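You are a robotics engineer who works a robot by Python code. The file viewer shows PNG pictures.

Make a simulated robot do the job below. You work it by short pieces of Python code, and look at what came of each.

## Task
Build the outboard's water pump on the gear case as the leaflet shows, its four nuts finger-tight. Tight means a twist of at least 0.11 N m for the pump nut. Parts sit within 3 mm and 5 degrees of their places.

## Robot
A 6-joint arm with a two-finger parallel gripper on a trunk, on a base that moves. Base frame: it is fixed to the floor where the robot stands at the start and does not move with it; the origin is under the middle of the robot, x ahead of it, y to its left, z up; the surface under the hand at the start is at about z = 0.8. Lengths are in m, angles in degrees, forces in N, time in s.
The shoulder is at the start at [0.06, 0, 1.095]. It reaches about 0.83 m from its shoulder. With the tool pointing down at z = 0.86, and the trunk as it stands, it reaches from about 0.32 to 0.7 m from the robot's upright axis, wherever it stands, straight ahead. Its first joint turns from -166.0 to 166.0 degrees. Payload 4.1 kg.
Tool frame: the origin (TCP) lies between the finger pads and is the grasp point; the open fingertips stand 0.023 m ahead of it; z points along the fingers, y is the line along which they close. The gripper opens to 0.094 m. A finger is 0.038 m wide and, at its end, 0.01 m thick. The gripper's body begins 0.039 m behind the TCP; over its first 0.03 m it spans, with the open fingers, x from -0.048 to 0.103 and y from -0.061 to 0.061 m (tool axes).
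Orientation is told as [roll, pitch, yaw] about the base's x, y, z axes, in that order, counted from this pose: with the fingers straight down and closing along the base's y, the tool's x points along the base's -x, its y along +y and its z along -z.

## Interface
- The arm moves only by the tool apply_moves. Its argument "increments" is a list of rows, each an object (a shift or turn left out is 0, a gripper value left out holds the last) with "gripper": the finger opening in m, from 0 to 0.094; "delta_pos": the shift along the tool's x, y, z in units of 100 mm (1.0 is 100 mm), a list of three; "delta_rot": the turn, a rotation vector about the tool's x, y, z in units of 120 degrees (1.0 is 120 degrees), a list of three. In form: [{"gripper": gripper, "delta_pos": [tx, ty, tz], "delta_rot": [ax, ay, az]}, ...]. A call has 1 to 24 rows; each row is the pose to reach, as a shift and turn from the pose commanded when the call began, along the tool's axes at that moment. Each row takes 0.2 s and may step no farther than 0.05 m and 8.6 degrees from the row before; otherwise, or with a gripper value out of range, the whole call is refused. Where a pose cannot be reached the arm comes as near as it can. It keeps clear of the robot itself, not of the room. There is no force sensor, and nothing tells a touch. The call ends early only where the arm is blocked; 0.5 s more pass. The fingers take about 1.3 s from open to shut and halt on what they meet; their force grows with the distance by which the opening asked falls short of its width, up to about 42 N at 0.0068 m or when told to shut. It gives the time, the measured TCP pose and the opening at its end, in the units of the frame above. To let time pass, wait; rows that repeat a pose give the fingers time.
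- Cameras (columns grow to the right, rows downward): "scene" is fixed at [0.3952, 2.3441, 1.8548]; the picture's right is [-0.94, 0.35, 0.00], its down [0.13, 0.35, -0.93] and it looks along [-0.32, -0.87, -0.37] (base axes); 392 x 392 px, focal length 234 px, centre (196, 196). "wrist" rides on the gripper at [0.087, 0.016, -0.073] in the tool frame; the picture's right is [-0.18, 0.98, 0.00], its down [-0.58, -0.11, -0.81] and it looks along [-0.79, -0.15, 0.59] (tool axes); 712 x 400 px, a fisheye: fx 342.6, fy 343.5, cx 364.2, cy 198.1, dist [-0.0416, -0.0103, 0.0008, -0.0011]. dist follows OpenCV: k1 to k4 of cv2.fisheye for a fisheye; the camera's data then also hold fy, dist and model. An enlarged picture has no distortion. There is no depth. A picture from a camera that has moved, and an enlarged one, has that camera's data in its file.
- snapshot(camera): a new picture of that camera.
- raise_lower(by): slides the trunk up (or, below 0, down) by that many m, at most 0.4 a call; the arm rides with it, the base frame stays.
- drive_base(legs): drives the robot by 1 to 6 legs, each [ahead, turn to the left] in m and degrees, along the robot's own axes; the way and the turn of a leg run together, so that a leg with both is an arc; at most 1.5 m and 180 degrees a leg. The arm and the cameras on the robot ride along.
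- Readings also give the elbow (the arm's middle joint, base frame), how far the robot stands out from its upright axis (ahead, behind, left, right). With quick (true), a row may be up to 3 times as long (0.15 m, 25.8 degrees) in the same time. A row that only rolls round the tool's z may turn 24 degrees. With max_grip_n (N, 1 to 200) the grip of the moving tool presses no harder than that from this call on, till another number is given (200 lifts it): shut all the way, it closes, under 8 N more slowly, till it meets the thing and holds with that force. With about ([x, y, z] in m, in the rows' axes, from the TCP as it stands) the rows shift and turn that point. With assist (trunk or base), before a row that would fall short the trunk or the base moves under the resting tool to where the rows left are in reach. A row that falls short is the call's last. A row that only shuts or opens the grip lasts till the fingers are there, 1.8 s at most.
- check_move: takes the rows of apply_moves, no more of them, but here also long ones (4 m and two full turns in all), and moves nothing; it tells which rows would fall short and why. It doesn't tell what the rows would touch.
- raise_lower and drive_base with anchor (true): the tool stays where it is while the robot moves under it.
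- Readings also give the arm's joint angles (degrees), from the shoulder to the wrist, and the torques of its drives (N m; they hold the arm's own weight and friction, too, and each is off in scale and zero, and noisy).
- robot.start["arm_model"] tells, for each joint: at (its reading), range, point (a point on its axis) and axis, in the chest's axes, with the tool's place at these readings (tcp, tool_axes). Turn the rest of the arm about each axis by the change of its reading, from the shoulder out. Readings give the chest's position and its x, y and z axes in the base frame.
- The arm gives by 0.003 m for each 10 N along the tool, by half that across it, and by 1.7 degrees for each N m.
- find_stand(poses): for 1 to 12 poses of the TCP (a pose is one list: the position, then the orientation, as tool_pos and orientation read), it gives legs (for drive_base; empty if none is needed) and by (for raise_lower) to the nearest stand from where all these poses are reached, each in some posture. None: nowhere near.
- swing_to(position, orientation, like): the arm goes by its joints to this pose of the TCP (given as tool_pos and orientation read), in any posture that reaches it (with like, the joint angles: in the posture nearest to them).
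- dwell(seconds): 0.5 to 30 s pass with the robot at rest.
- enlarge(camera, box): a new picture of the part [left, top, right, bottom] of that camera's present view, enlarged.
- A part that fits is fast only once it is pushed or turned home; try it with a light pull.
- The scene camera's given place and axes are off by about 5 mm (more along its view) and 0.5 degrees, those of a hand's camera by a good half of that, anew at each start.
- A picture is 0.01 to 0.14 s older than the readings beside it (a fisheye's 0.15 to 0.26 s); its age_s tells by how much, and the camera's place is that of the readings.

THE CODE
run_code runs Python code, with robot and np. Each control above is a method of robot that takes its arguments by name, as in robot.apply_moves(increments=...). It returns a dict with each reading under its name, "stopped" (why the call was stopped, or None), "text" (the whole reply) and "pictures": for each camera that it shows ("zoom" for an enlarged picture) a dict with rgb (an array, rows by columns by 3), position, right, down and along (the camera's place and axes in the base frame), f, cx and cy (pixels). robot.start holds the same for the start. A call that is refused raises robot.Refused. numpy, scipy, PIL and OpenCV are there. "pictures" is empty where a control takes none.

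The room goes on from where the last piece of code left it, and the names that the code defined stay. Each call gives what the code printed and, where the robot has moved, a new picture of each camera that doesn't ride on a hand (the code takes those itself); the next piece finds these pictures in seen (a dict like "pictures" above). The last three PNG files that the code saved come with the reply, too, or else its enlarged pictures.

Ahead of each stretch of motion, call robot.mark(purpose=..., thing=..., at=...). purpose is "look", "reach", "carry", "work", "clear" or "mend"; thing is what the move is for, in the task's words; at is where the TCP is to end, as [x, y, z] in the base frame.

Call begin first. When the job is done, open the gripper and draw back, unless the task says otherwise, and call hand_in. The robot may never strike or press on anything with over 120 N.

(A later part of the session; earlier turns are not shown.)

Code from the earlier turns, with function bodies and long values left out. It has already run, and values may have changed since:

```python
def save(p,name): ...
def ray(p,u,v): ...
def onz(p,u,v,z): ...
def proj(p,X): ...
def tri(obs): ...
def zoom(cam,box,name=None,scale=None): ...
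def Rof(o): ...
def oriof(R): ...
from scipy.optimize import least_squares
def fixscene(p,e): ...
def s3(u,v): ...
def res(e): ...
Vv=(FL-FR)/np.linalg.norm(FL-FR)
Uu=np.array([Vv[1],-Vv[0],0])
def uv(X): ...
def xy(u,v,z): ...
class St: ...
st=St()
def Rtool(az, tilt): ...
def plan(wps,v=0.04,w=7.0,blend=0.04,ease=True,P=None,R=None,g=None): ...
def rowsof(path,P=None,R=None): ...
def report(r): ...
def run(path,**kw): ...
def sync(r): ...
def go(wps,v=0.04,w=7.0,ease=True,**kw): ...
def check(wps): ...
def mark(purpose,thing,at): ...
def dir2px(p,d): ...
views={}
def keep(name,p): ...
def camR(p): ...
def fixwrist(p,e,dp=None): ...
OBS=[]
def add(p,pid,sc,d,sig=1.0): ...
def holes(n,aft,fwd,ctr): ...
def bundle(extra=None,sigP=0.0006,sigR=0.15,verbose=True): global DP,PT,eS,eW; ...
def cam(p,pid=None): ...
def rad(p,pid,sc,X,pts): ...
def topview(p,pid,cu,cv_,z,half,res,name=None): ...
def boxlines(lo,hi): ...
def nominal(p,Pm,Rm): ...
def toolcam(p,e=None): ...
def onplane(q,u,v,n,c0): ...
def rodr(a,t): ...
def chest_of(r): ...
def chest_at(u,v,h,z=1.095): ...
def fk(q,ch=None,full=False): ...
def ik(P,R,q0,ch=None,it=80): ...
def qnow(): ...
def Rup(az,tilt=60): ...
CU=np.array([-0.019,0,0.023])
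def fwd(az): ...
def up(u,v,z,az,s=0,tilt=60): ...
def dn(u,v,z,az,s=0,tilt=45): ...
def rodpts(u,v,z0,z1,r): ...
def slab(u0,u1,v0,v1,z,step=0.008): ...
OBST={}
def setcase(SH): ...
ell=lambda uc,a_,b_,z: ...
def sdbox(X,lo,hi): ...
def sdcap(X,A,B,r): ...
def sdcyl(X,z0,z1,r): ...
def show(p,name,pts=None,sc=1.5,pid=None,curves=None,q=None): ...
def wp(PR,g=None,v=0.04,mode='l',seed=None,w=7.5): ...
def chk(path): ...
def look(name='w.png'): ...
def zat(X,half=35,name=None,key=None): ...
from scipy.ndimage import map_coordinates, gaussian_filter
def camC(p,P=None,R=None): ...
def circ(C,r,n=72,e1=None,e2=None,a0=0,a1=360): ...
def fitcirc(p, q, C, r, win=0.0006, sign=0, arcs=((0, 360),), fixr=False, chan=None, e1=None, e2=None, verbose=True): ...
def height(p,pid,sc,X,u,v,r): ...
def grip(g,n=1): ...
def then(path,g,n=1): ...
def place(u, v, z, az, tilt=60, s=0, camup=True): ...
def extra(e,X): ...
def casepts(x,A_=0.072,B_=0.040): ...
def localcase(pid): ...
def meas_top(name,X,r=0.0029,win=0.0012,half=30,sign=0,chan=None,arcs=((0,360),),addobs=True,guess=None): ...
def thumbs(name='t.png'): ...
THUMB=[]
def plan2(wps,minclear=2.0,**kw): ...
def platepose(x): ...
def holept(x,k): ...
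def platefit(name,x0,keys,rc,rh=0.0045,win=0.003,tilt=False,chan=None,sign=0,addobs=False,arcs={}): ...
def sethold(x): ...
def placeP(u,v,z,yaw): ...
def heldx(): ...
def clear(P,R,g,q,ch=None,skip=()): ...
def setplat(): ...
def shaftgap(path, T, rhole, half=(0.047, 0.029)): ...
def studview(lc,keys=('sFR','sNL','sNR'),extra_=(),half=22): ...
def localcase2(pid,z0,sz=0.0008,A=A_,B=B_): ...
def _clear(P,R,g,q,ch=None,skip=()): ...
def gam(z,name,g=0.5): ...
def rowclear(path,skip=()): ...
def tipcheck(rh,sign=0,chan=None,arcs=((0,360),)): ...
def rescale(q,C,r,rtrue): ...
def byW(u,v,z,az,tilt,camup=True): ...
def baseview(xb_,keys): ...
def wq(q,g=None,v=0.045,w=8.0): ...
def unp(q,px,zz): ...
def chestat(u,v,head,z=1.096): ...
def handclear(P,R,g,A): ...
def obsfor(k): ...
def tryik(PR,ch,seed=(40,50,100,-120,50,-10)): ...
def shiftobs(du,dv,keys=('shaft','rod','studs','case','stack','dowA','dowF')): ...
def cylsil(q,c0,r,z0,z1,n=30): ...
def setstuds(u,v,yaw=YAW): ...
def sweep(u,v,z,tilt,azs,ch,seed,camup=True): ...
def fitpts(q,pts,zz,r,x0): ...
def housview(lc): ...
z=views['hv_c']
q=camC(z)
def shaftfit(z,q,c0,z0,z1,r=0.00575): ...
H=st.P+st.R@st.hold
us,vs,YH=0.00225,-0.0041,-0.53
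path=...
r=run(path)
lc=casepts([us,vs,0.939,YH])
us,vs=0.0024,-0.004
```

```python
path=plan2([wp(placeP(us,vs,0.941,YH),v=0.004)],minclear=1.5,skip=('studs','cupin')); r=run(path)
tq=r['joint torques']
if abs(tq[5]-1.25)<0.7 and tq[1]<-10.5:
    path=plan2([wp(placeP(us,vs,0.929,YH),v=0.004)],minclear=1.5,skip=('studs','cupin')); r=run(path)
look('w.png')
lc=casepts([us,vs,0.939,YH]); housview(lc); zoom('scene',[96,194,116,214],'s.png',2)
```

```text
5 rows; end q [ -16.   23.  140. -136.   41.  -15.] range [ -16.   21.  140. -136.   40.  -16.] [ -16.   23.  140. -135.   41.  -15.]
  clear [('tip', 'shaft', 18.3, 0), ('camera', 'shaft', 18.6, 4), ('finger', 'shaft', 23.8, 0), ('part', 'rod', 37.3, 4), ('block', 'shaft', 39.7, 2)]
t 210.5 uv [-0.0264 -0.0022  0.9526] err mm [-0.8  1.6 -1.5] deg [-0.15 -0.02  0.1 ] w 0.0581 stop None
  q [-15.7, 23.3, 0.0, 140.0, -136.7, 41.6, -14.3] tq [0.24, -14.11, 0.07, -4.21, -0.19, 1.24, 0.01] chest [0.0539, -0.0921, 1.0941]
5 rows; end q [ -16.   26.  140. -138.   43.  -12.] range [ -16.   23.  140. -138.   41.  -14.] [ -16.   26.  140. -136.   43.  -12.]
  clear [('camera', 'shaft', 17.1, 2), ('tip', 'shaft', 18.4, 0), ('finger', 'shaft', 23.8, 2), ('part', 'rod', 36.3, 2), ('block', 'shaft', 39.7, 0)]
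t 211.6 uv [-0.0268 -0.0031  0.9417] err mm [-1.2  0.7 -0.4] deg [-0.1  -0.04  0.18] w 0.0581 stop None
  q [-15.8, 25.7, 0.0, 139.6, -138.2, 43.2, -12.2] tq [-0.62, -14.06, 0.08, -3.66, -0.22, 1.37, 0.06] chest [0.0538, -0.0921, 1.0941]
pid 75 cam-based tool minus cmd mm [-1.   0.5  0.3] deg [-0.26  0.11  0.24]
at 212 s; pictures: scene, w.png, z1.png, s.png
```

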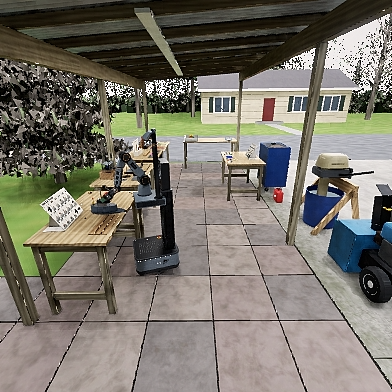

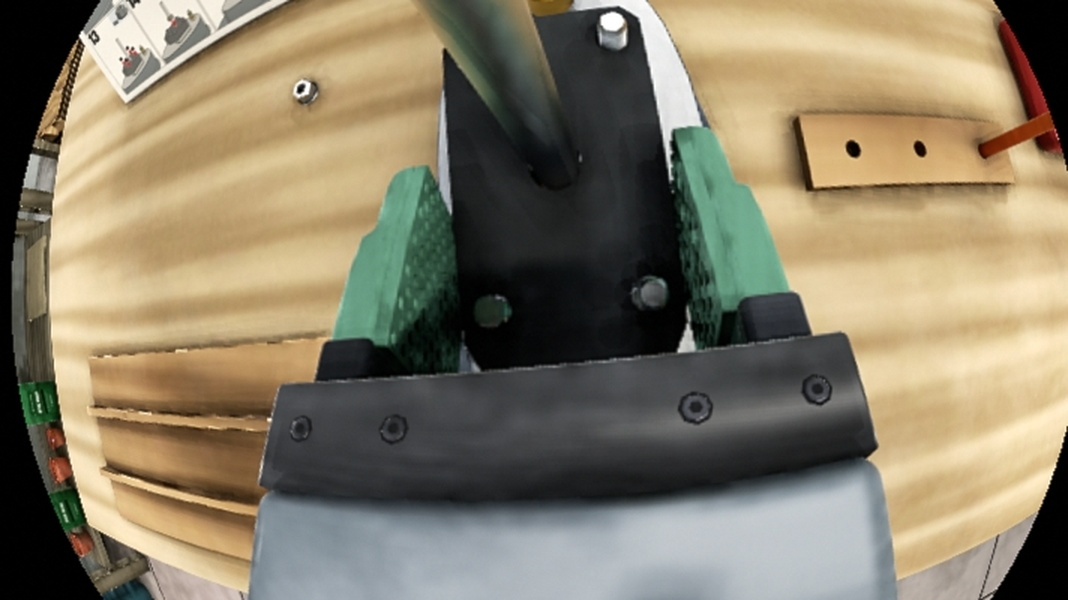

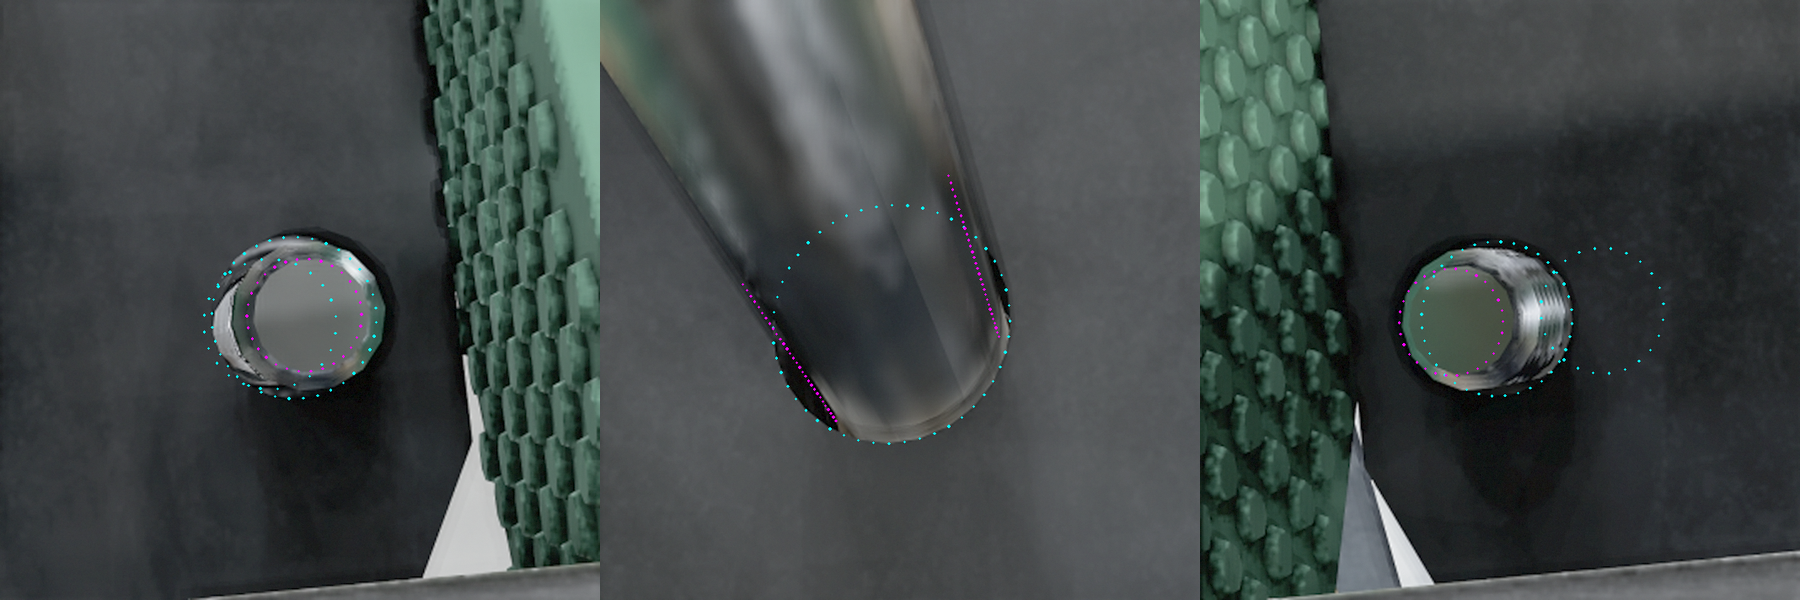

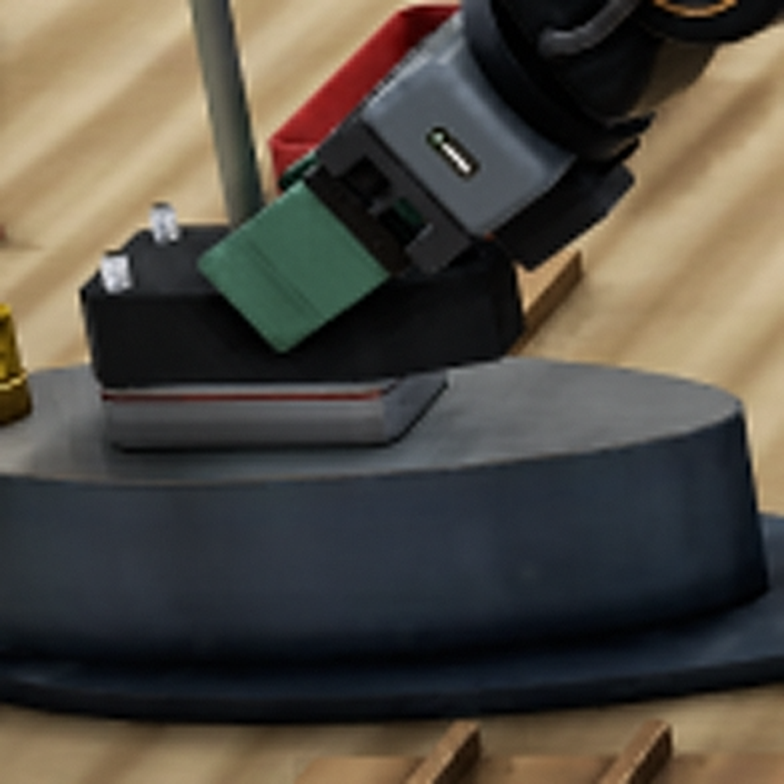

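```python
us,vs=0.0024,-0.0043
path=plan2([wp(placeP(us,vs,0.9245,YH),v=0.002)],minclear=1.5,skip=('studs','cupin')); r=run(path)
look('w.png'); zoom('scene',[98,198,112,212],'s.png',2)
THUMB.clear(); lc=casepts([us,vs,0.939,YH]); n0=len(OBS)
for kk in('sNR','sNL','sFR'): meas_top(kk,lc[kk],r=0.00293,win=0.0015,half=24)
thumbs(); xl=localcase2(st.pid,0.939,0.003)
```

```text
5 rows; end q [ -16.   26.  139. -139.   43.  -12.] range [ -16.   26.  139. -139.   43.  -12.] [ -16.   26.  139. -138.   43.  -12.]
  clear [('tip', 'stack', 15.4, 4), ('camera', 'shaft', 17.1, 0), ('tip', 'shaft', 18.3, 1), ('finger', 'shaft', 23.6, 3), ('part', 'rod', 36.3, 0)]
t 212.7 uv [-0.0275 -0.0037  0.9386] err mm [-1.9  0.4  1. ] deg [-0.01  0.04  0.26] w 0.0581 stop None
  q [-15.6, 26.4, 0.0, 139.5, -138.8, 43.5, -11.6] tq [-0.4, -12.22, 0.07, -3.01, -0.01, 0.56, -0.07] chest [0.0534, -0.0921, 1.0943]
pid 76 cam-based tool minus cmd mm [-0.6  0.2  1. ] deg [-0.14 -0.01  0.2 ]
sNR [-34.09 -23.81 939.  ] dia 5.94 moved [-0.31  0.15]
sNL [-33.54  15.56 939.  ] dia 5.81 moved [-0.13 -0.47]
sFR [ 36.82 -24.63 939.  ] dia 5.83 moved [-1.4  0. ]
local case [  2.19  -4.34 937.18] -0.68 res [-0.4 -1.   0.   1.   0.3 -0.  -1.2 -0.6]
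at 213 s; pictures: scene, w.png, s.png, t.png
```

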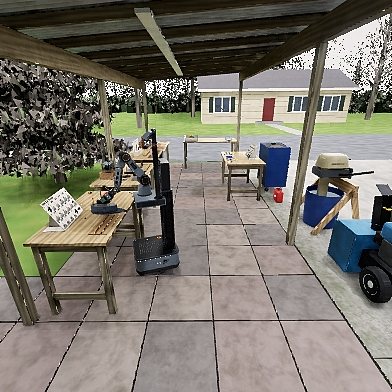

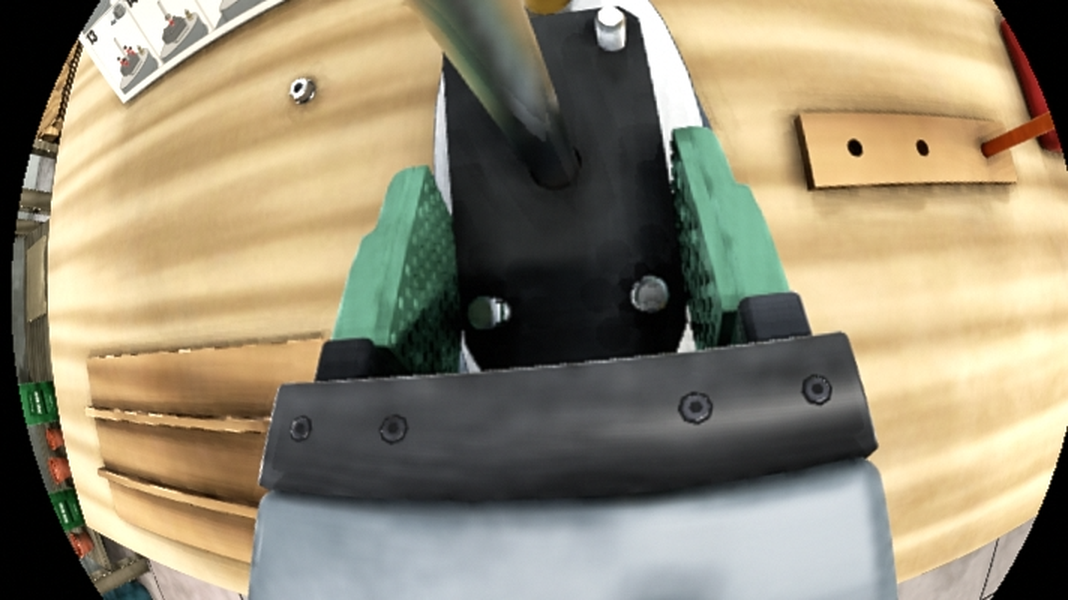

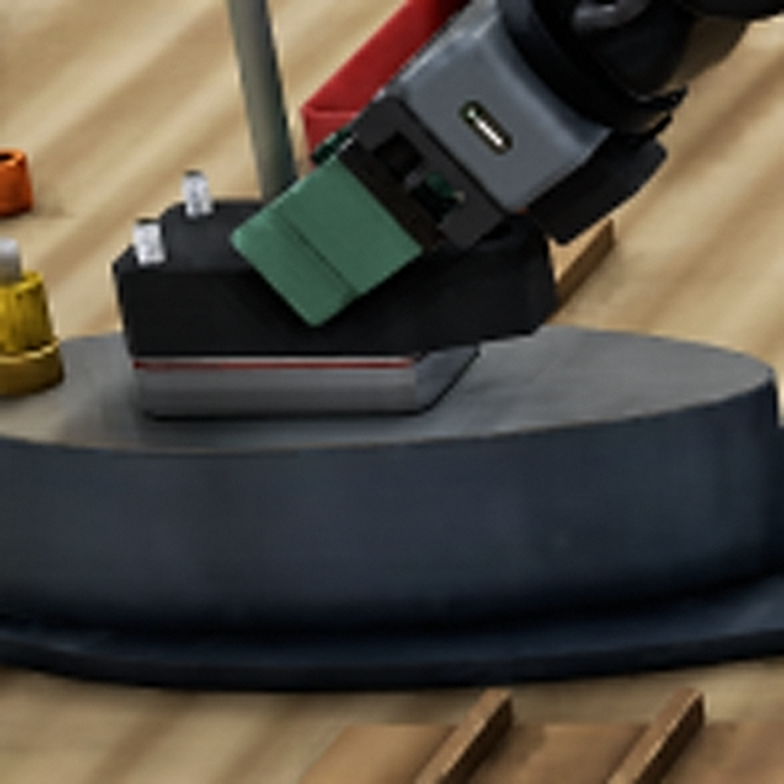

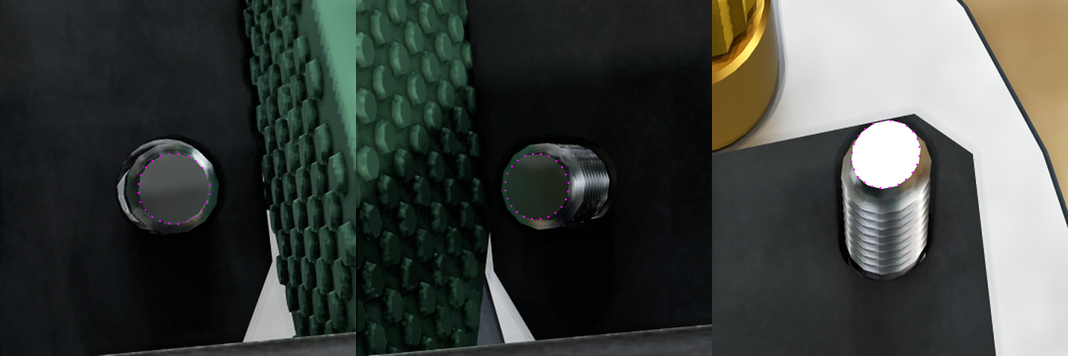

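```python
mark('clear','housing',st.P-0.05*st.R[:,2]+[0,0,0.03]); r=run(grip(0.068)); look('w.png')
THUMB.clear(); xh5=platefit('hous',heldx(),['aR','aL'],0.007,win=0.001); THUMB.clear()
for kk in('sNR','sNL','sFR'): meas_top(kk,lc[kk],r=0.00293,win=0.002,half=24)
THUMB.clear(); xl=localcase2(st.pid,0.938,0.003)
z=zat(xy(0.1215,0.1625,0.803),18,key='nutA_0'); gam(z,'z1.png',1)
```

```text
t 213.5 uv [-0.0272 -0.0033  0.937 ] err mm [-1.6  0.8 -0.6] deg [-0.01  0.04  0.26] w 0.0678 stop None
  q [-15.7, 26.7, 0.0, 139.5, -139.0, 43.9, -11.2] tq [-0.4, -13.48, 0.1, -3.26, -0.15, 1.07, 0.0] chest [0.0536, -0.0921, 1.0941]
pid 77 cam-based tool minus cmd mm [ 0.1 -0.3 -1.6] deg [-0.09 -0.02  0.15]
hous_aR [-33.62 -24.51 924.5 ] dia 9.0 moved [ 0.17 -0.54]
hous_aL [-33.59  17.26 924.5 ] dia 8.94 moved [-0.18  1.23]
hous pose [  2.35  -4.21 929.97] [-0.03 -0.   -0.  ] res [ 0.  0. -0. -0.  0. -0.]
sNR [-33.78 -23.94 939.  ] dia 5.98 moved [0.01 0.02]
sNL [-33.32  16.25 939.  ] dia 5.93 moved [0.1  0.22]
sFR [ 38.47 -24.76 939.  ] dia 5.95 moved [ 0.25 -0.13]
local case [  2.44  -4.31 939.43] -0.66 res [-0.4  0.2  0.6  0.1 -0.2 -0.3 -1.   0.5]
at 214 s; pictures: scene, w.png, z1.png
```

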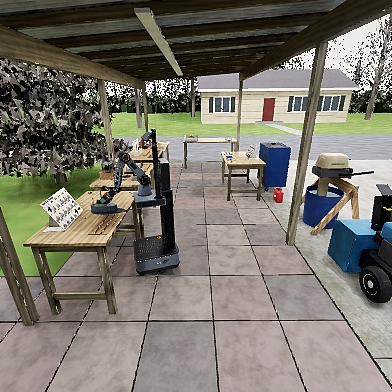

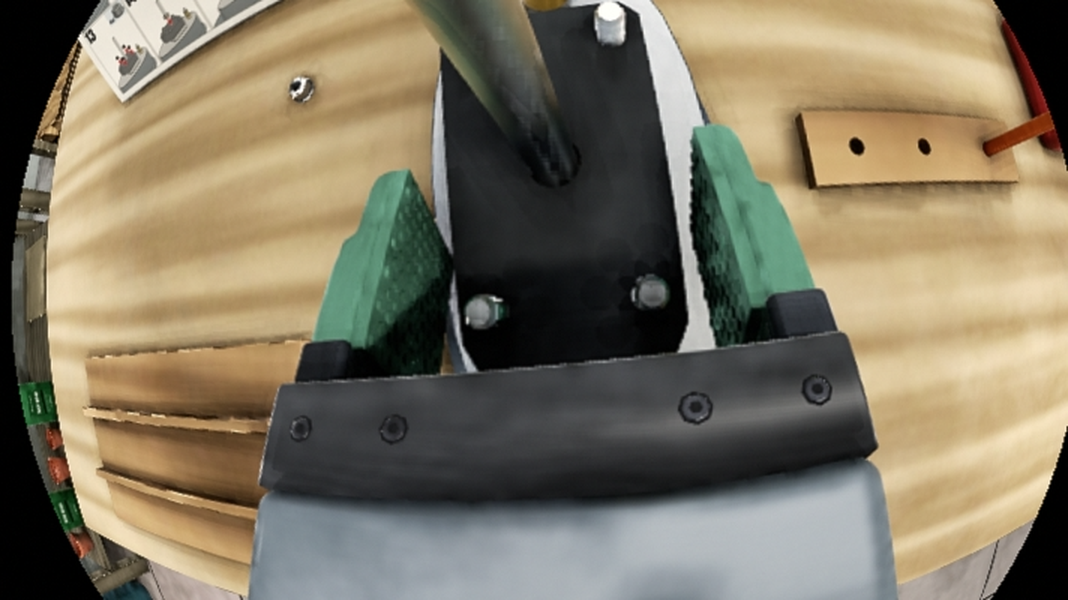

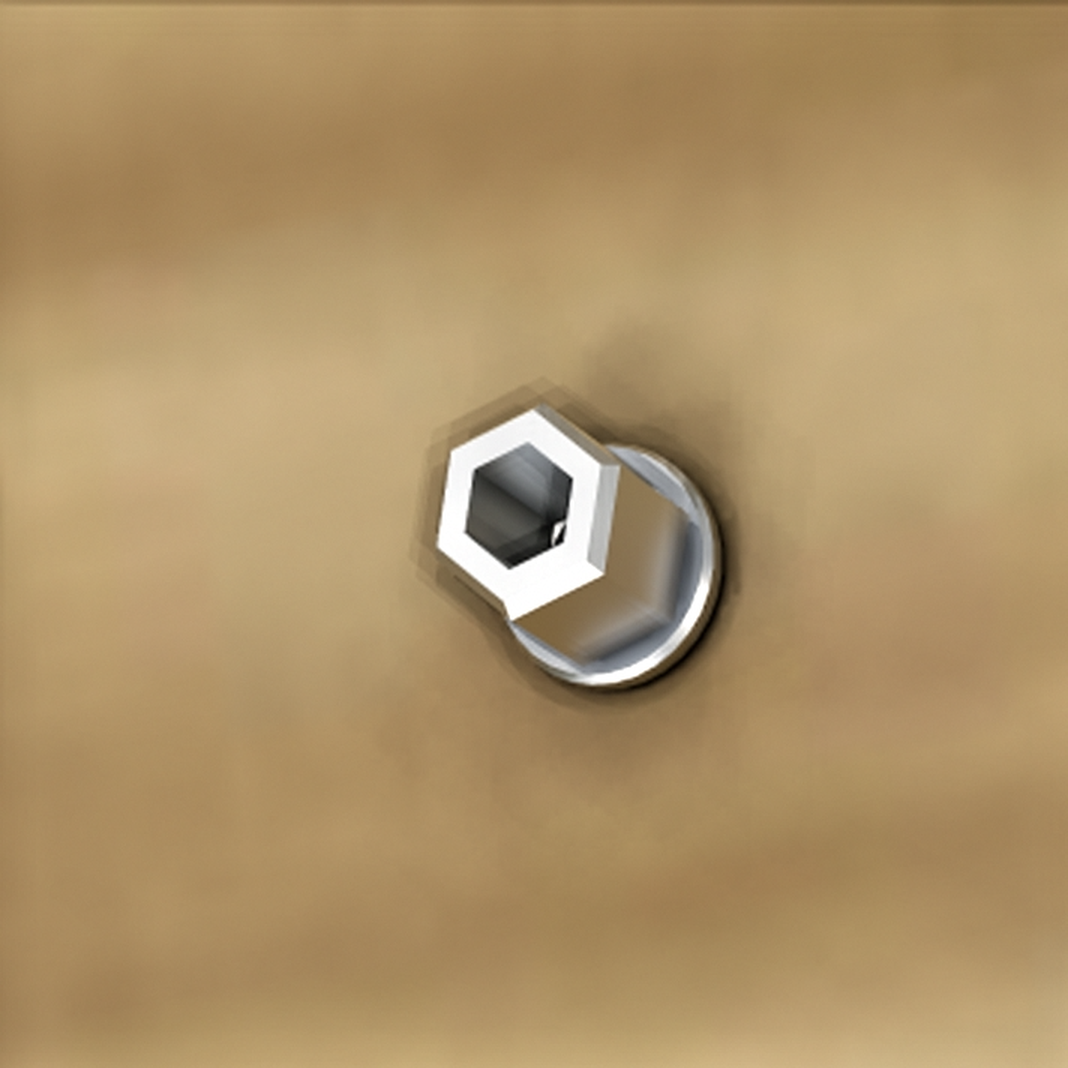

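```python
z=views['nutA_0']; q=camC(z); k=712/1068
top=np.array([(536,409),(601,465),(589,561),(502,602),(438,545),(451,450)])*k
outer=np.array([(543,404),(620,465),(604,574),(510,621)])*k
bore=np.array([(528,443),(574,481),(565,542),(509,570),(466,533),(472,474)])*k
flt=np.array([(612,446),(670,462),(706,510),(712,560),(695,620),(650,665),(590,682),(540,663),(512,628)])*k
flb=np.array([(722,545),(712,600),(680,650),(630,685)])*k
hexb=np.array([(698,520),(682,629),(585,673)])*k
ZB=0.7995
def hexpts(u,v,zz,r,a): return np.array([xy(u,v,zz)+r*fwd(a-60*i) for i in range(6)])
def f(x):
    u,v,zt,rt,a,ro,zo,rb,rf,zf,zh=x
    e=[(proj(q,hexpts(u,v,zt,rt,a))-top).ravel(),(proj(q,hexpts(u,v,zo,ro,a)[:4])-outer).ravel(),(proj(q,hexpts(u,v,zt,rb,a))-bore).ravel(),(proj(q,hexpts(u,v,zh,ro,a)[1:4])-hexb).ravel()*0.3]
    for P_,zz in((flt,zf),(flb,ZB)):
        U=np.array([uv(x_) for x_ in unp(q,P_,zz)]); e.append((np.hypot(U[:,0]-u,U[:,1]-v)-rf)*1e4)
    return np.concatenate(e)
s=least_squares(f,[0.1215,0.1625,0.81,0.0065,0,0.0075,0.809,0.004,0.0085,0.801,0.802],x_scale=[1e-3]*4+[1]+[1e-3]*6); x=s.x
print(dict(zip('u v zt rt a ro zo rb rf zf zh'.split(),(x*([1e3]*4+[1]+[1e3]*6)).round(2))),abs(s.fun).max())
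```

```text
{'u': np.float64(123.23), 'v': np.float64(162.37), 'zt': np.float64(808.53), 'rt': np.float64(6.65), 'a': np.float64(-16.03), 'ro': np.float64(7.51), 'zo': np.float64(807.77), 'rb': np.float64(4.36), 'rf': np.float64(8.37), 'zf': np.float64(800.23), 'zh': np.float64(800.04)} 3.005803064793099
at 214 s; pictures: none, as the robot has not moved
```

```python
st.box=None; OBST.pop('cupin',None)
us,vs,YAW=0.0024,-0.0043,-0.6; ZST=0.9394; ZH=0.9267
c_=uv(np.array(OBST['shaft'])[:,:3].mean(0)); shiftobs(us-c_[0],vs-c_[1],('shaft',)); OBST['shaft']=[(x_,y_,z_+0.001,0.006) for x_,y_,z_,r_ in OBST['shaft']]
LC=casepts([us,vs,ZST,YAW]); STUD={k:uv(LC[k])[:2] for k in('sNR','sNL','sFR','sFL')}
OBST.pop('studs')
for k_ in STUD: OBST[k_]=[(*LC[k_][:2],zz,0.004) for zz in np.arange(ZST-0.003,0.925,-0.002)]
c0,Rb=platepose([us,vs,ZH,YAW,0,0])
OBST['hous']=[(*(c0+Rb@[x_,y_,0]),0.0) for x_ in np.arange(-0.080,0.0471,0.003) for y_ in np.linspace(-1,1,17)*min(0.029,0.029+(x_+0.044)*0.44)]
for k_ in('dowA','dowF'): OBST.pop(k_,None)
for tl in (47,48,49):
    print(tl); sweep(*STUD['sFL'],0.930,tl,[-55,-140,-150,-160,-170,-180,-245],st.chest,(-17,30,120,-90,70,-9))
TN=48; nA=np.array([0.1232,0.1624,0.8085]); AZN=-16
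pre=up(nA[0],nA[1],nA[2]+0.02,AZN,0.0,TN)
w1=(st.P-0.025*st.R[:,2]+[0,0,0.012],st.R); w2=up(-0.045,0.0,0.955,-2,0,54)
path=plan2([wp(w1,0.068,v=0.02),wp(w2,0.068,v=0.025),wp(up(-0.02,0.10,0.94,-8,0,52),0.04,v=0.04),wp(up(0.105,0.165,0.86,AZN,0,TN),0.028,v=0.04),wp(pre,0.028,v=0.025)],minclear=2); rowclear(path); chk(path)
```

```text
47
    -55:[-20, 39, 101, -58, 60, -48] -140:[-8, 63, 54, -11, 109, -14] -150:[-6, 65, 51, -5, 111, -7] -160:[-3, 65, 51, 1, 111, 1] -170:[-1, 64, 52, 7, 110, 8] -180:[1, 63, 55, 13, 108, 16] -245:[11, 45, 90, 47, 72, 45]
48
    -55:[-20, 39, 101, -58, 61, -48] -140:[-8, 64, 52, -12, 110, -14] -150:[-6, 66, 50, -5, 112, -7] -160:[-3, 66, 49, 1, 113, 1] -170:[-1, 65, 50, 7, 112, 9] -180:[1, 64, 53, 13, 109, 16] -245:[12, 45, 90, 47, 73, 45]
49
    -55:[-20, 40, 100, -59, 61, -47] -140:[-8, 65, 51, -12, 111, -14] -150:[-6, 67, 49, -6, 114, -7] -160:[-3, 67, 48, 1, 114, 1] -170:[-1, 66, 49, 7, 113, 9] -180:[1, 65, 52, 13, 111, 16] -245:[12, 45, 90, 48, 73, 44]
13 rows; end q [-24.  62.  77. -77.  40. -60.] range [ -30.   18.   77. -138.   39.  -60.] [-16.  62. 143. -77.  43. -12.]
  clear [('finger', 'hous', 4.9, 0), ('tip', 'hous', 4.9, 0), ('bump', 'hous', 7.9, 0), ('tip', 'sNR', 8.2, 2), ('tip', 'sNL', 8.4, 4)]
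5:5fin-hous 14:5tip-hous 19:8tip-sNR 21:14tip-shaft 34:8tip-sNL 37:34tip-hous 36:60bod-hous 39:60tip-case 39:73bod-case 37:63tip-nutA 30:40tip-nutA 18:26tip-nutA 7:20tip-nutA
every row is in reach
at 214 s; pictures: scene
```

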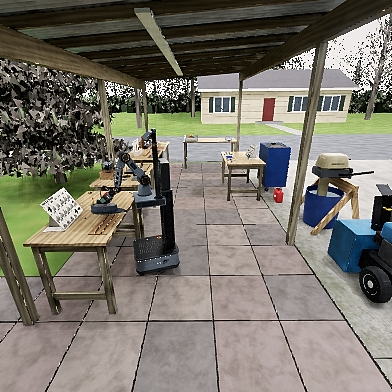

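```python
mark('reach','pump nut',pre[0]); r=run(path); look('w.png')
z=zat(xy(*nA),26,key='nutA_pre'); gam(z,'z1.png',1); zoom('scene',[98,198,112,212],'s.png',2)
```

```text
t 217.3 uv [0.1171 0.1651 0.8577] err mm [-1.9  1.5 -0.3] deg [-0.11  0.08  0.11] w 0.0281 stop None
  q [-24.2, 62.4, 0.0, 76.7, -77.8, 40.2, -59.2] tq [0.38, -23.04, 0.17, -5.12, -0.58, 0.44, 0.06] chest [0.0537, -0.0921, 1.0941]
pid 78 cam-based tool minus cmd mm [-1.8  0.9  0.5] deg [-0.22 -0.04  0.15]
at 217 s; pictures: scene, w.png, z1.png, s.png
```

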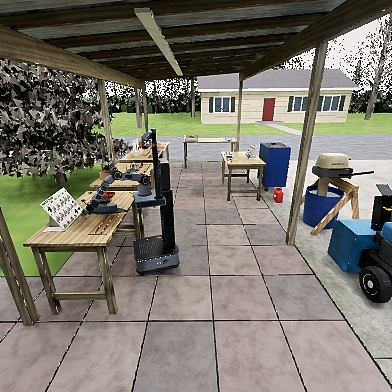

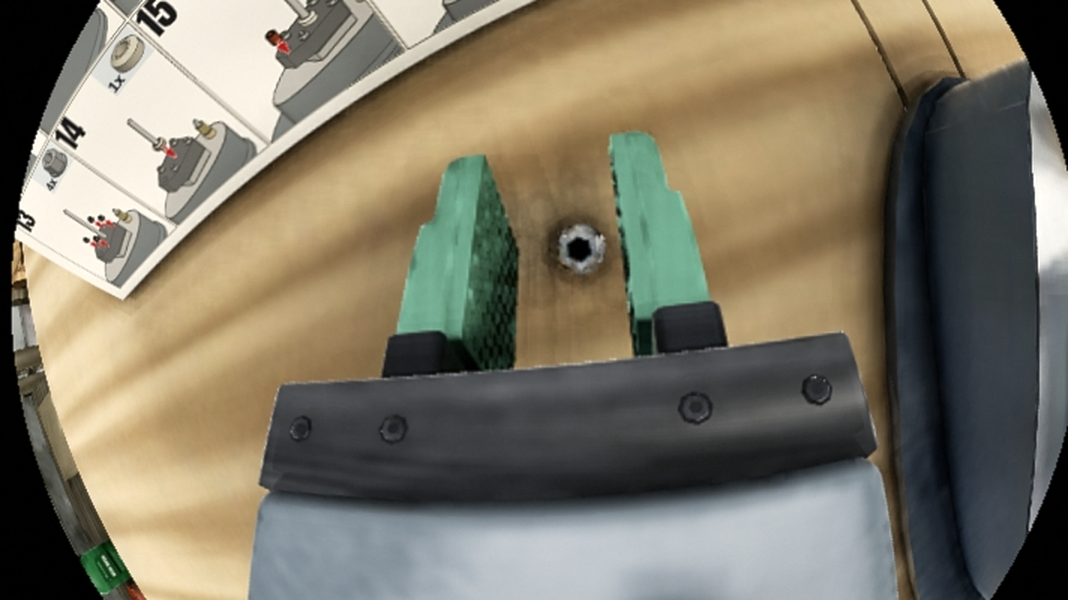

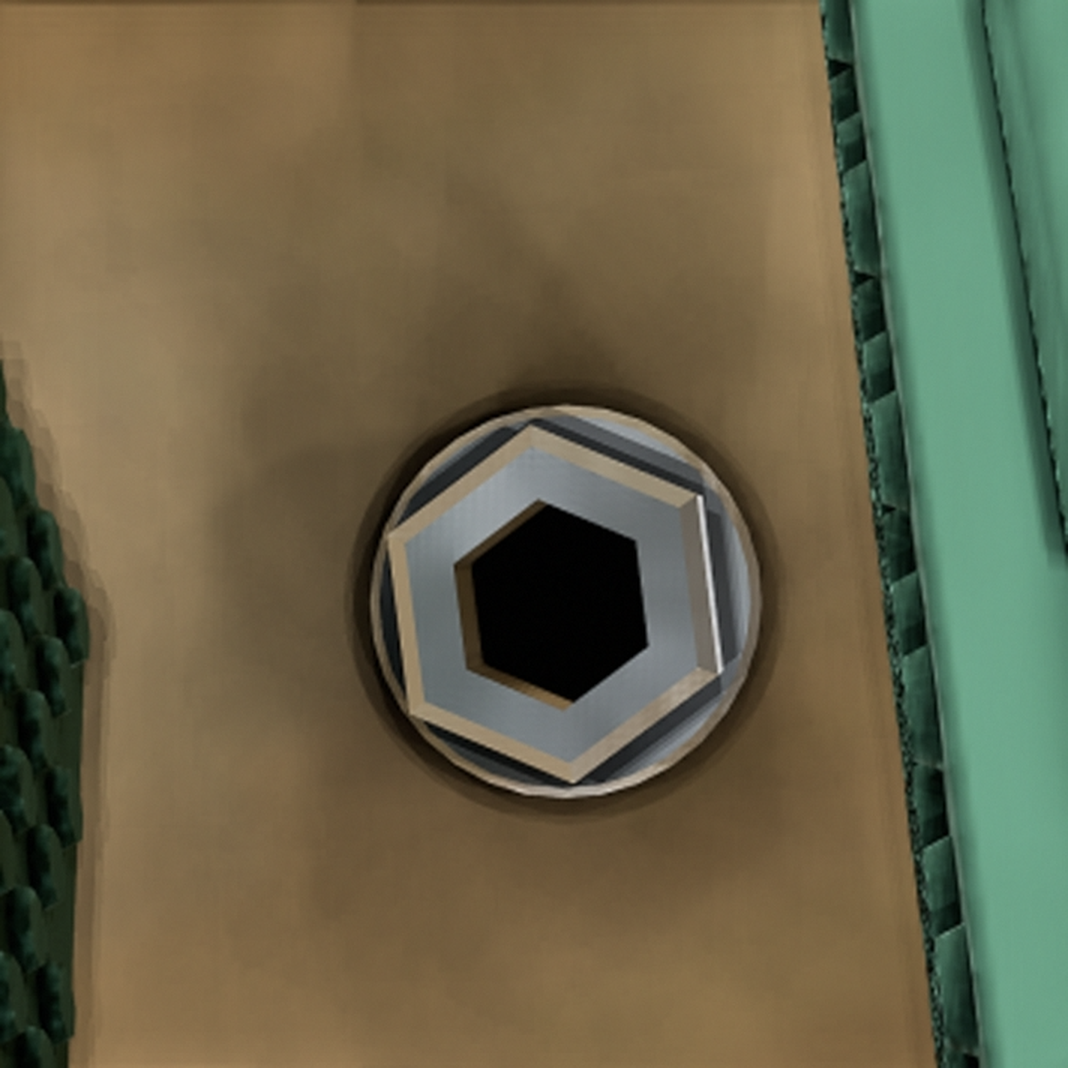

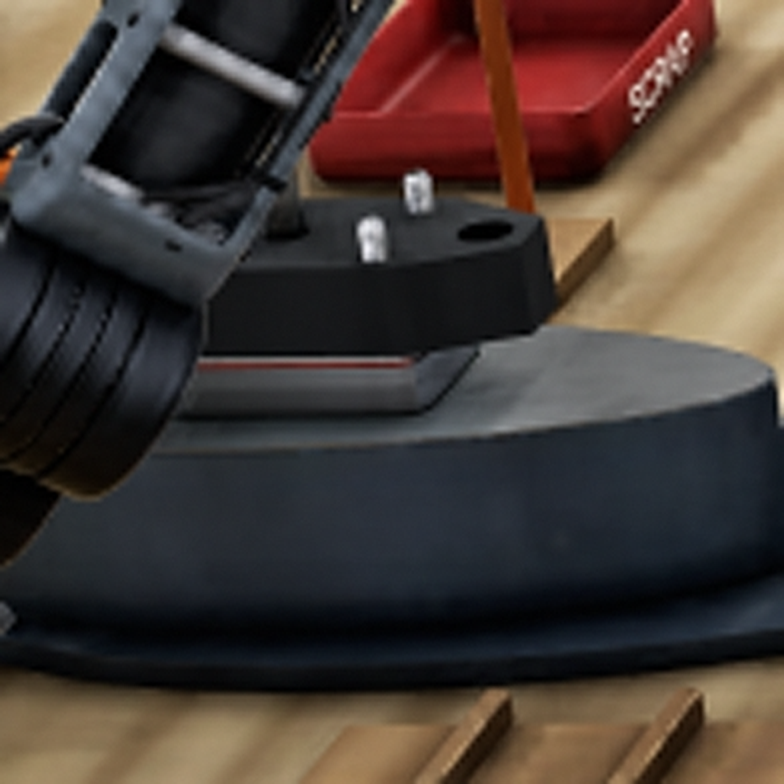

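```python
def hexedges(z,q,C,r,a,win=0.0004,e1=None,e2=None,sides=range(6)):
    # image edge points of a level hexagon, searched along each side's normal
    img=gaussian_filter(z['rgb'].astype(float),(0.8,0.8,0)); out=[]
    for i in sides:
        n=fwd(a-60*i-30); t=np.cross([0,0,1],n); ts=np.linspace(-0.36,0.36,9)*r; s=np.linspace(-win,win,41)
        X=C+n*r*0.8660254+ts[:,None,None]*t+s[None,:,None]*n; px=proj(q,X.reshape(-1,3))-0.5
        I=np.stack([map_coordinates(img[...,c_],[px[:,1],px[:,0]],order=1,mode='nearest') for c_ in range(3)],-1).reshape(9,41,3)
        g=gaussian_filter(np.linalg.norm(np.gradient(I,axis=1),axis=2),(0,1.0)); kk=g.argmax(1)
        for j in range(9):
            if 0<kk[j]<40 and g[j,kk[j]]>0.6:
                d=0.5*(g[j,kk[j]-1]-g[j,kk[j]+1])/(g[j,kk[j]-1]-2*g[j,kk[j]]+g[j,kk[j]+1]-1e-9); out.append((i,X[j,kk[j]]+n*d*(s[1]-s[0])))
    return out
def hexfit(z,q,C,r,a,wins=(0.0004,0.0002),fixr=False,sides=range(6)):
    C=np.array(C,float)
    for w_ in wins:
        E=hexedges(z,q,C,r,a,w_,sides=sides); I_=np.array([e[0] for e in E]); X=np.array([e[1] for e in E]); d=X-C; du,dv=d@Uu,d@Vv
        def f(x):
            an=np.radians(x[3]-60*I_-30); return ((du-x[0])*np.cos(an)+(dv-x[1])*np.sin(an)-(r if fixr else x[2])*0.8660254)*1e4
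        s=least_squares(f,[0,0,r,a],loss='cauchy',f_scale=0.3,x_scale=[1e-3,1e-3,1e-3,1]); C=C+s.x[0]*Uu+s.x[1]*Vv; a=s.x[3]; r=r if fixr else s.x[2]
    return C,r,a,len(E),np.median(abs(s.fun))/10
def hexc(C,r,a,n=8): return np.array([C+r*(fwd(a-60*i)*(1-t)+fwd(a-60*i-60)*t) for i in range(6) for t in np.arange(n)/n])
z=views['nutA_pre']; q=camC(z); c=unp(q,np.array([551,604])*712/1068,0.8085)[0]; cs=[]
for nm,dz,r0 in (('bore',0,0.00445),('top',0,0.0067),('outer',-0.0008,0.0076)):
    C,rr,a,n_,mad=hexfit(z,q,c+[0,0,dz],r0,-16,wins=(0.0003,0.00015)); print(nm,(uv(C)*1000).round(2),round(rr*1000,3),round(a,2),n_,round(mad,3)); cs.append(hexc(C,rr,a))
Cf,rf=fitcirc(z,q,c-[0,0,0.0085],0.0086,win=0.0003,sign=-1)
show(z,'z1.png',q=q,curves=cs+[circ(Cf,rf,48)])
```

```text
bore [122.05 161.93 808.5 ] 4.391 -15.84 54 0.007
top [122.05 161.93 808.5 ] 6.598 -15.84 54 0.009
outer [122.05 161.93 807.7 ] 7.506 -15.83 48 0.01
circle [122.05 161.96 800.  ] dia 16.98 n 120 mad mm 0.011
at 217 s; pictures: z1.png
```

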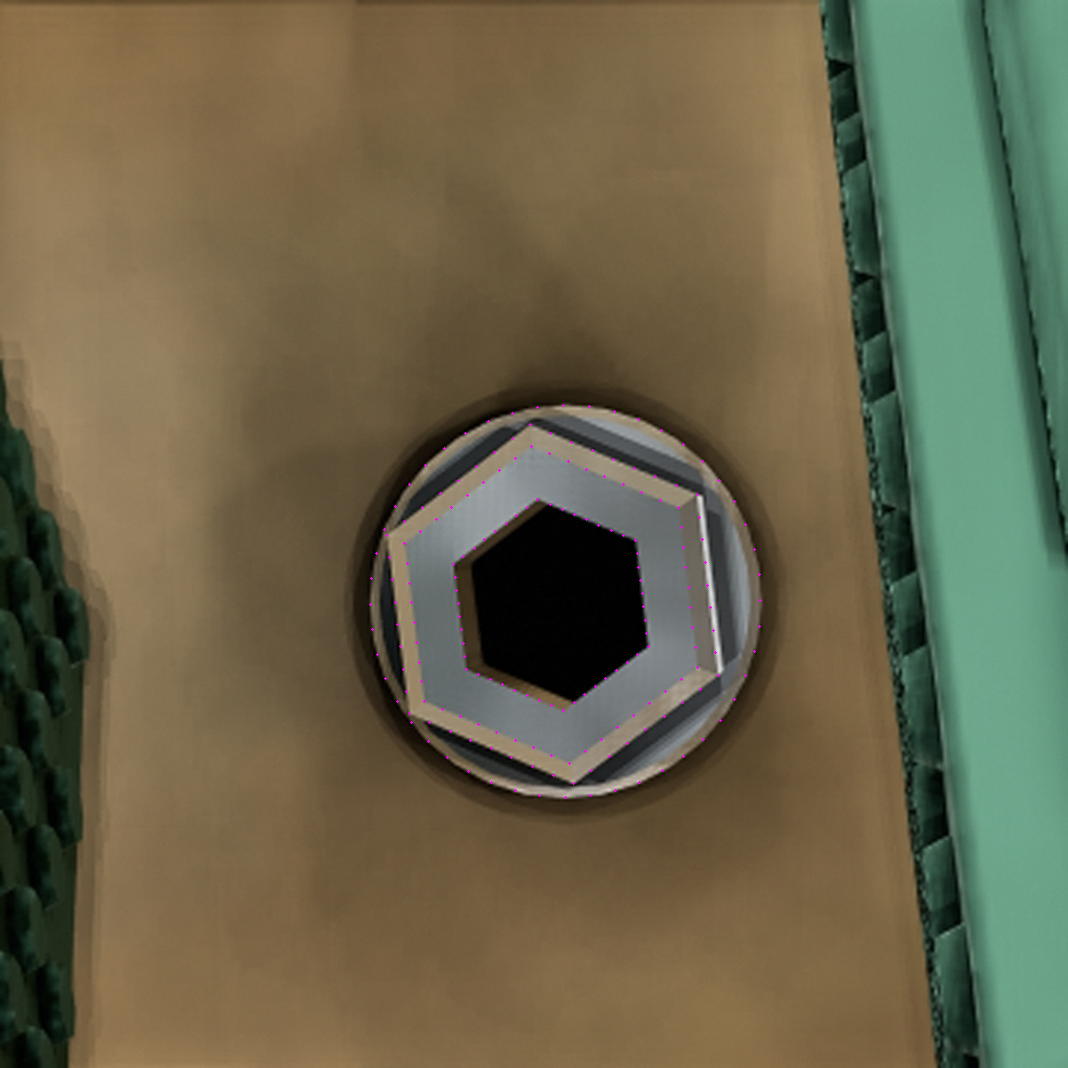

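```python
def nutfit(z,q,C,a,rings=(('bore',0,0.004391),('top',0,0.006598),('outer',-0.0008,0.007506)),search=0.0015,asearch=8,sz=0.004,name=None,sides=range(6)):
    C=np.array(C,float); z0=C[2]; img=gaussian_filter(z['rgb'].astype(float),(1.2,1.2,0))
    def samp(X):
        px=proj(q,X.reshape(-1,3))-0.5
        return np.stack([map_coordinates(img[...,c_],[px[:,1],px[:,0]],order=1,mode='nearest') for c_ in range(3)],-1).reshape(X.shape)
    best=(-1,)
    g=np.arange(-search,search+1e-9,0.00015); G=(g[:,None,None]*Uu+g[None,:,None]*Vv).reshape(-1,3)
    for a_ in np.arange(a-asearch,a+asearch+0.1,2.):
        P_=[];N_=[]
        for _,dz,r_ in rings:
            for i in sides:
                n=fwd(a_-60*i-30); t=np.cross([0,0,1],n)
                for tt in(-0.3,0,0.3): P_.append(C+[0,0,dz]+n*r_*0.8660254+t*tt*r_); N_.append(n)
        P_=np.array(P_);N_=np.array(N_); X=G[:,None,:]+P_[None]
        sc=np.sqrt(np.linalg.norm(samp(X+N_*0.00013)-samp(X-N_*0.00013),axis=2)).mean(1)
        if sc.max()>best[0]: best=(sc.max(),C+G[sc.argmax()],a_)
    _,C,a=best; cp=np.array(q['position'])
    for w_ in (0.0003,0.0002,0.00012):
        E=[(dz,r_,i,X) for _,dz,r_ in rings for i,X in hexedges(z,q,C+[0,0,dz],r_,a,w_,sides=sides)]
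        DZ,RR,I_=[np.array([e[j] for e in E]) for j in range(3)]; D=np.array([e[3] for e in E])-cp
        def f(x):
            X=cp+D*((C[2]+x[2]+DZ-cp[2])/D[:,2])[:,None]-C; an=np.radians(x[3]-60*I_-30)
            return np.r_[((X@Uu-x[0])*np.cos(an)+(X@Vv-x[1])*np.sin(an)-RR*0.8660254)*1e4,0.2*(C[2]+x[2]-z0)/sz]
        s=least_squares(f,[0,0,0,a],loss='cauchy',f_scale=0.2,x_scale=[1e-3,1e-3,1e-3,1]); C=C+s.x[0]*Uu+s.x[1]*Vv+[0,0,s.x[2]]; a=s.x[3]
    print('nut',(uv(C)*1000).round(2),'angle',round(a,1),'n',len(E),'mad',round(np.median(abs(s.fun))/10,3))
    if name: show(z,name,q=q,curves=[hexc(C+[0,0,dz],r_,a,5) for _,dz,r_ in rings]+[circ(C-[0,0,0.0085],0.0085,36)])
    return C,a
Cn,an=nutfit(z,q,xy(*nA),-16)
nA=uv(Cn); BITE=0.0053
rows=[up(0.08,0.1,0.97,-40,0,TN)]+[up(*STUD['sFL'],0.9304,a,0,TN) for a in range(-60,-246,-23)]
print(robot.check_move(increments=rowsof([(P,R,0.02) for P,R in rows]))['text'])
Pg=up(nA[0],nA[1],nA[2]-BITE,an,0,TN)
path=plan2([wp(Pg,0.024,v=0.011)],skip=('nutA',),minclear=1)
mark('reach','pump nut',Pg[0]); r=run(path); look('w.png')
z=zat(Cn,28,key='nutA_low'); q=camC(z); Cn2,an2=nutfit(z,q,Cn,an,name='z1.png')
```

```text
nut [122.05 161.93 808.48] angle -15.8 n 159 mad 0.009
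would fall short: row 8, 9, 10 (row 8: joint 4 at its end (1 is at the shoulder); short by 0.002 m and 146.0 degrees; another posture of the arm reaches the last pose; with assist the robot looks for a place from which the rows are in reach)
5 rows; end q [-24.  66.  75. -80.  40. -57.] range [-24.  63.  75. -80.  40. -59.] [-24.  66.  76. -78.  40. -57.]
  clear [('tip', 'bench', 5.4, 4), ('bump', 'bench', 25.3, 4), ('body', 'bench', 35.6, 4), ('tip', 'leaflet', 65.5, 4), ('body', 'case', 74.8, 4)]
t 218.6 uv [0.1164 0.1631 0.8321] err mm [-1.4 -0.1 -0.6] deg [-0.11  0.08  0.05] w 0.0245 stop None
  q [-24.2, 65.8, 0.0, 75.3, -80.0, 39.8, -56.3] tq [-0.61, -22.96, 0.03, -5.64, -0.57, 0.48, 0.06] chest [0.0537, -0.0921, 1.0941]
pid 79 cam-based tool minus cmd mm [-1.5  0.7 -1.2] deg [-0.29 -0.07  0.05]
nut [122.05 162.37 806.93] angle -15.7 n 155 mad 0.008
at 219 s; pictures: scene, w.png, z1.png
```

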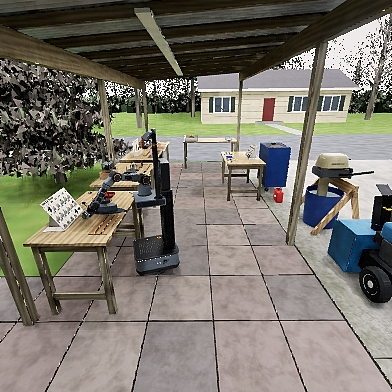

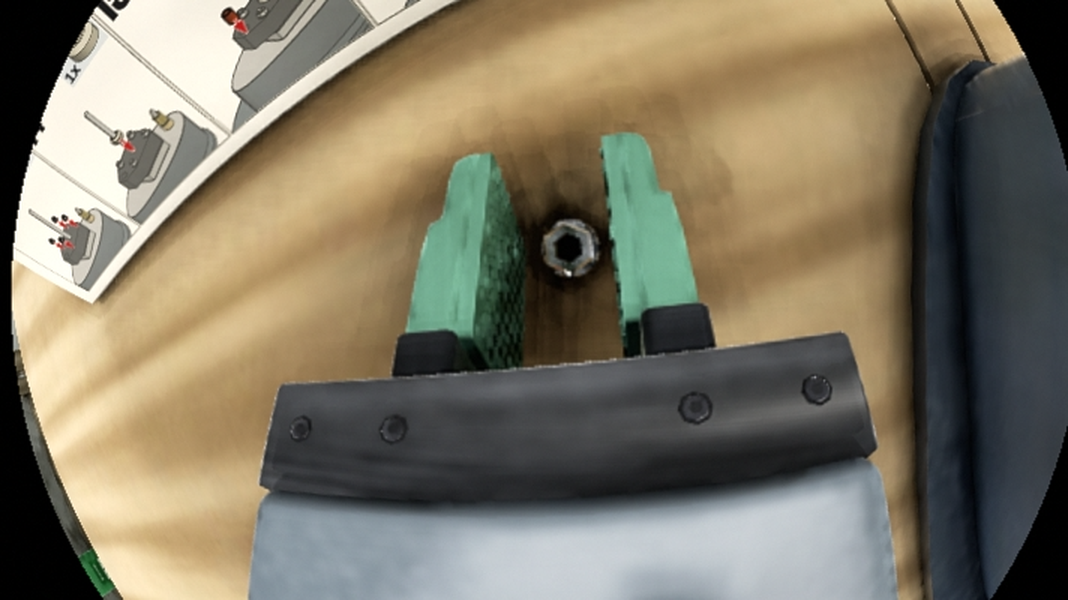

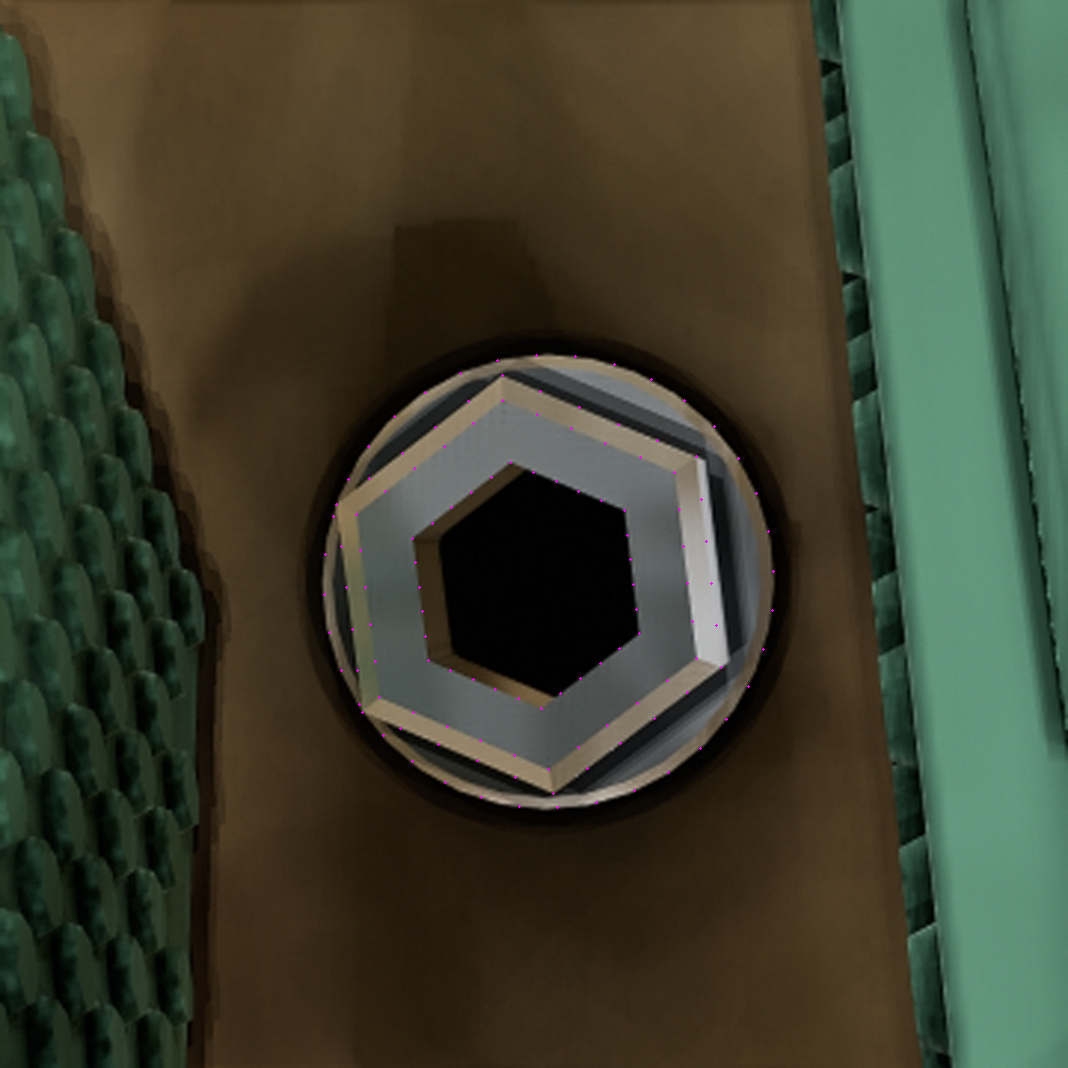

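```python
nA=uv(Cn2); Pg=up(nA[0],nA[1],nA[2]-BITE,an2,0,TN)
r=run([(Pg[0],Pg[1],0.021),(Pg[0],Pg[1],0.009)],max_grip_n=20); look('w.png')
z=zat(Cn2,28,key='nutA_grip'); q=camC(z); Cn3,an3=nutfit(z,q,Cn2,an,name='z1.png'); print('bite',(Cn3[2]-(st.P+st.R@CU)[2])*1000)
```

```text
t 220.1 uv [0.1169 0.1632 0.8325] err mm [-0.9 -0.3  1.4] deg [-0.11  0.08  0.17] w 0.0141 stop None
  q [-24.2, 65.9, 0.0, 75.2, -80.4, 39.5, -56.3] tq [-0.53, -22.51, 0.21, -4.93, -0.52, 0.43, 0.04] chest [0.0536, -0.0921, 1.0941]
pid 80 cam-based tool minus cmd mm [-1.2 -0.3  0. ] deg [-0.34 -0.06  0.24]
nut [122.36 162.39 808.35] angle -15.7 n 142 mad 0.008
bite 6.721150531013631
at 220 s; pictures: scene, w.png, z1.png
```

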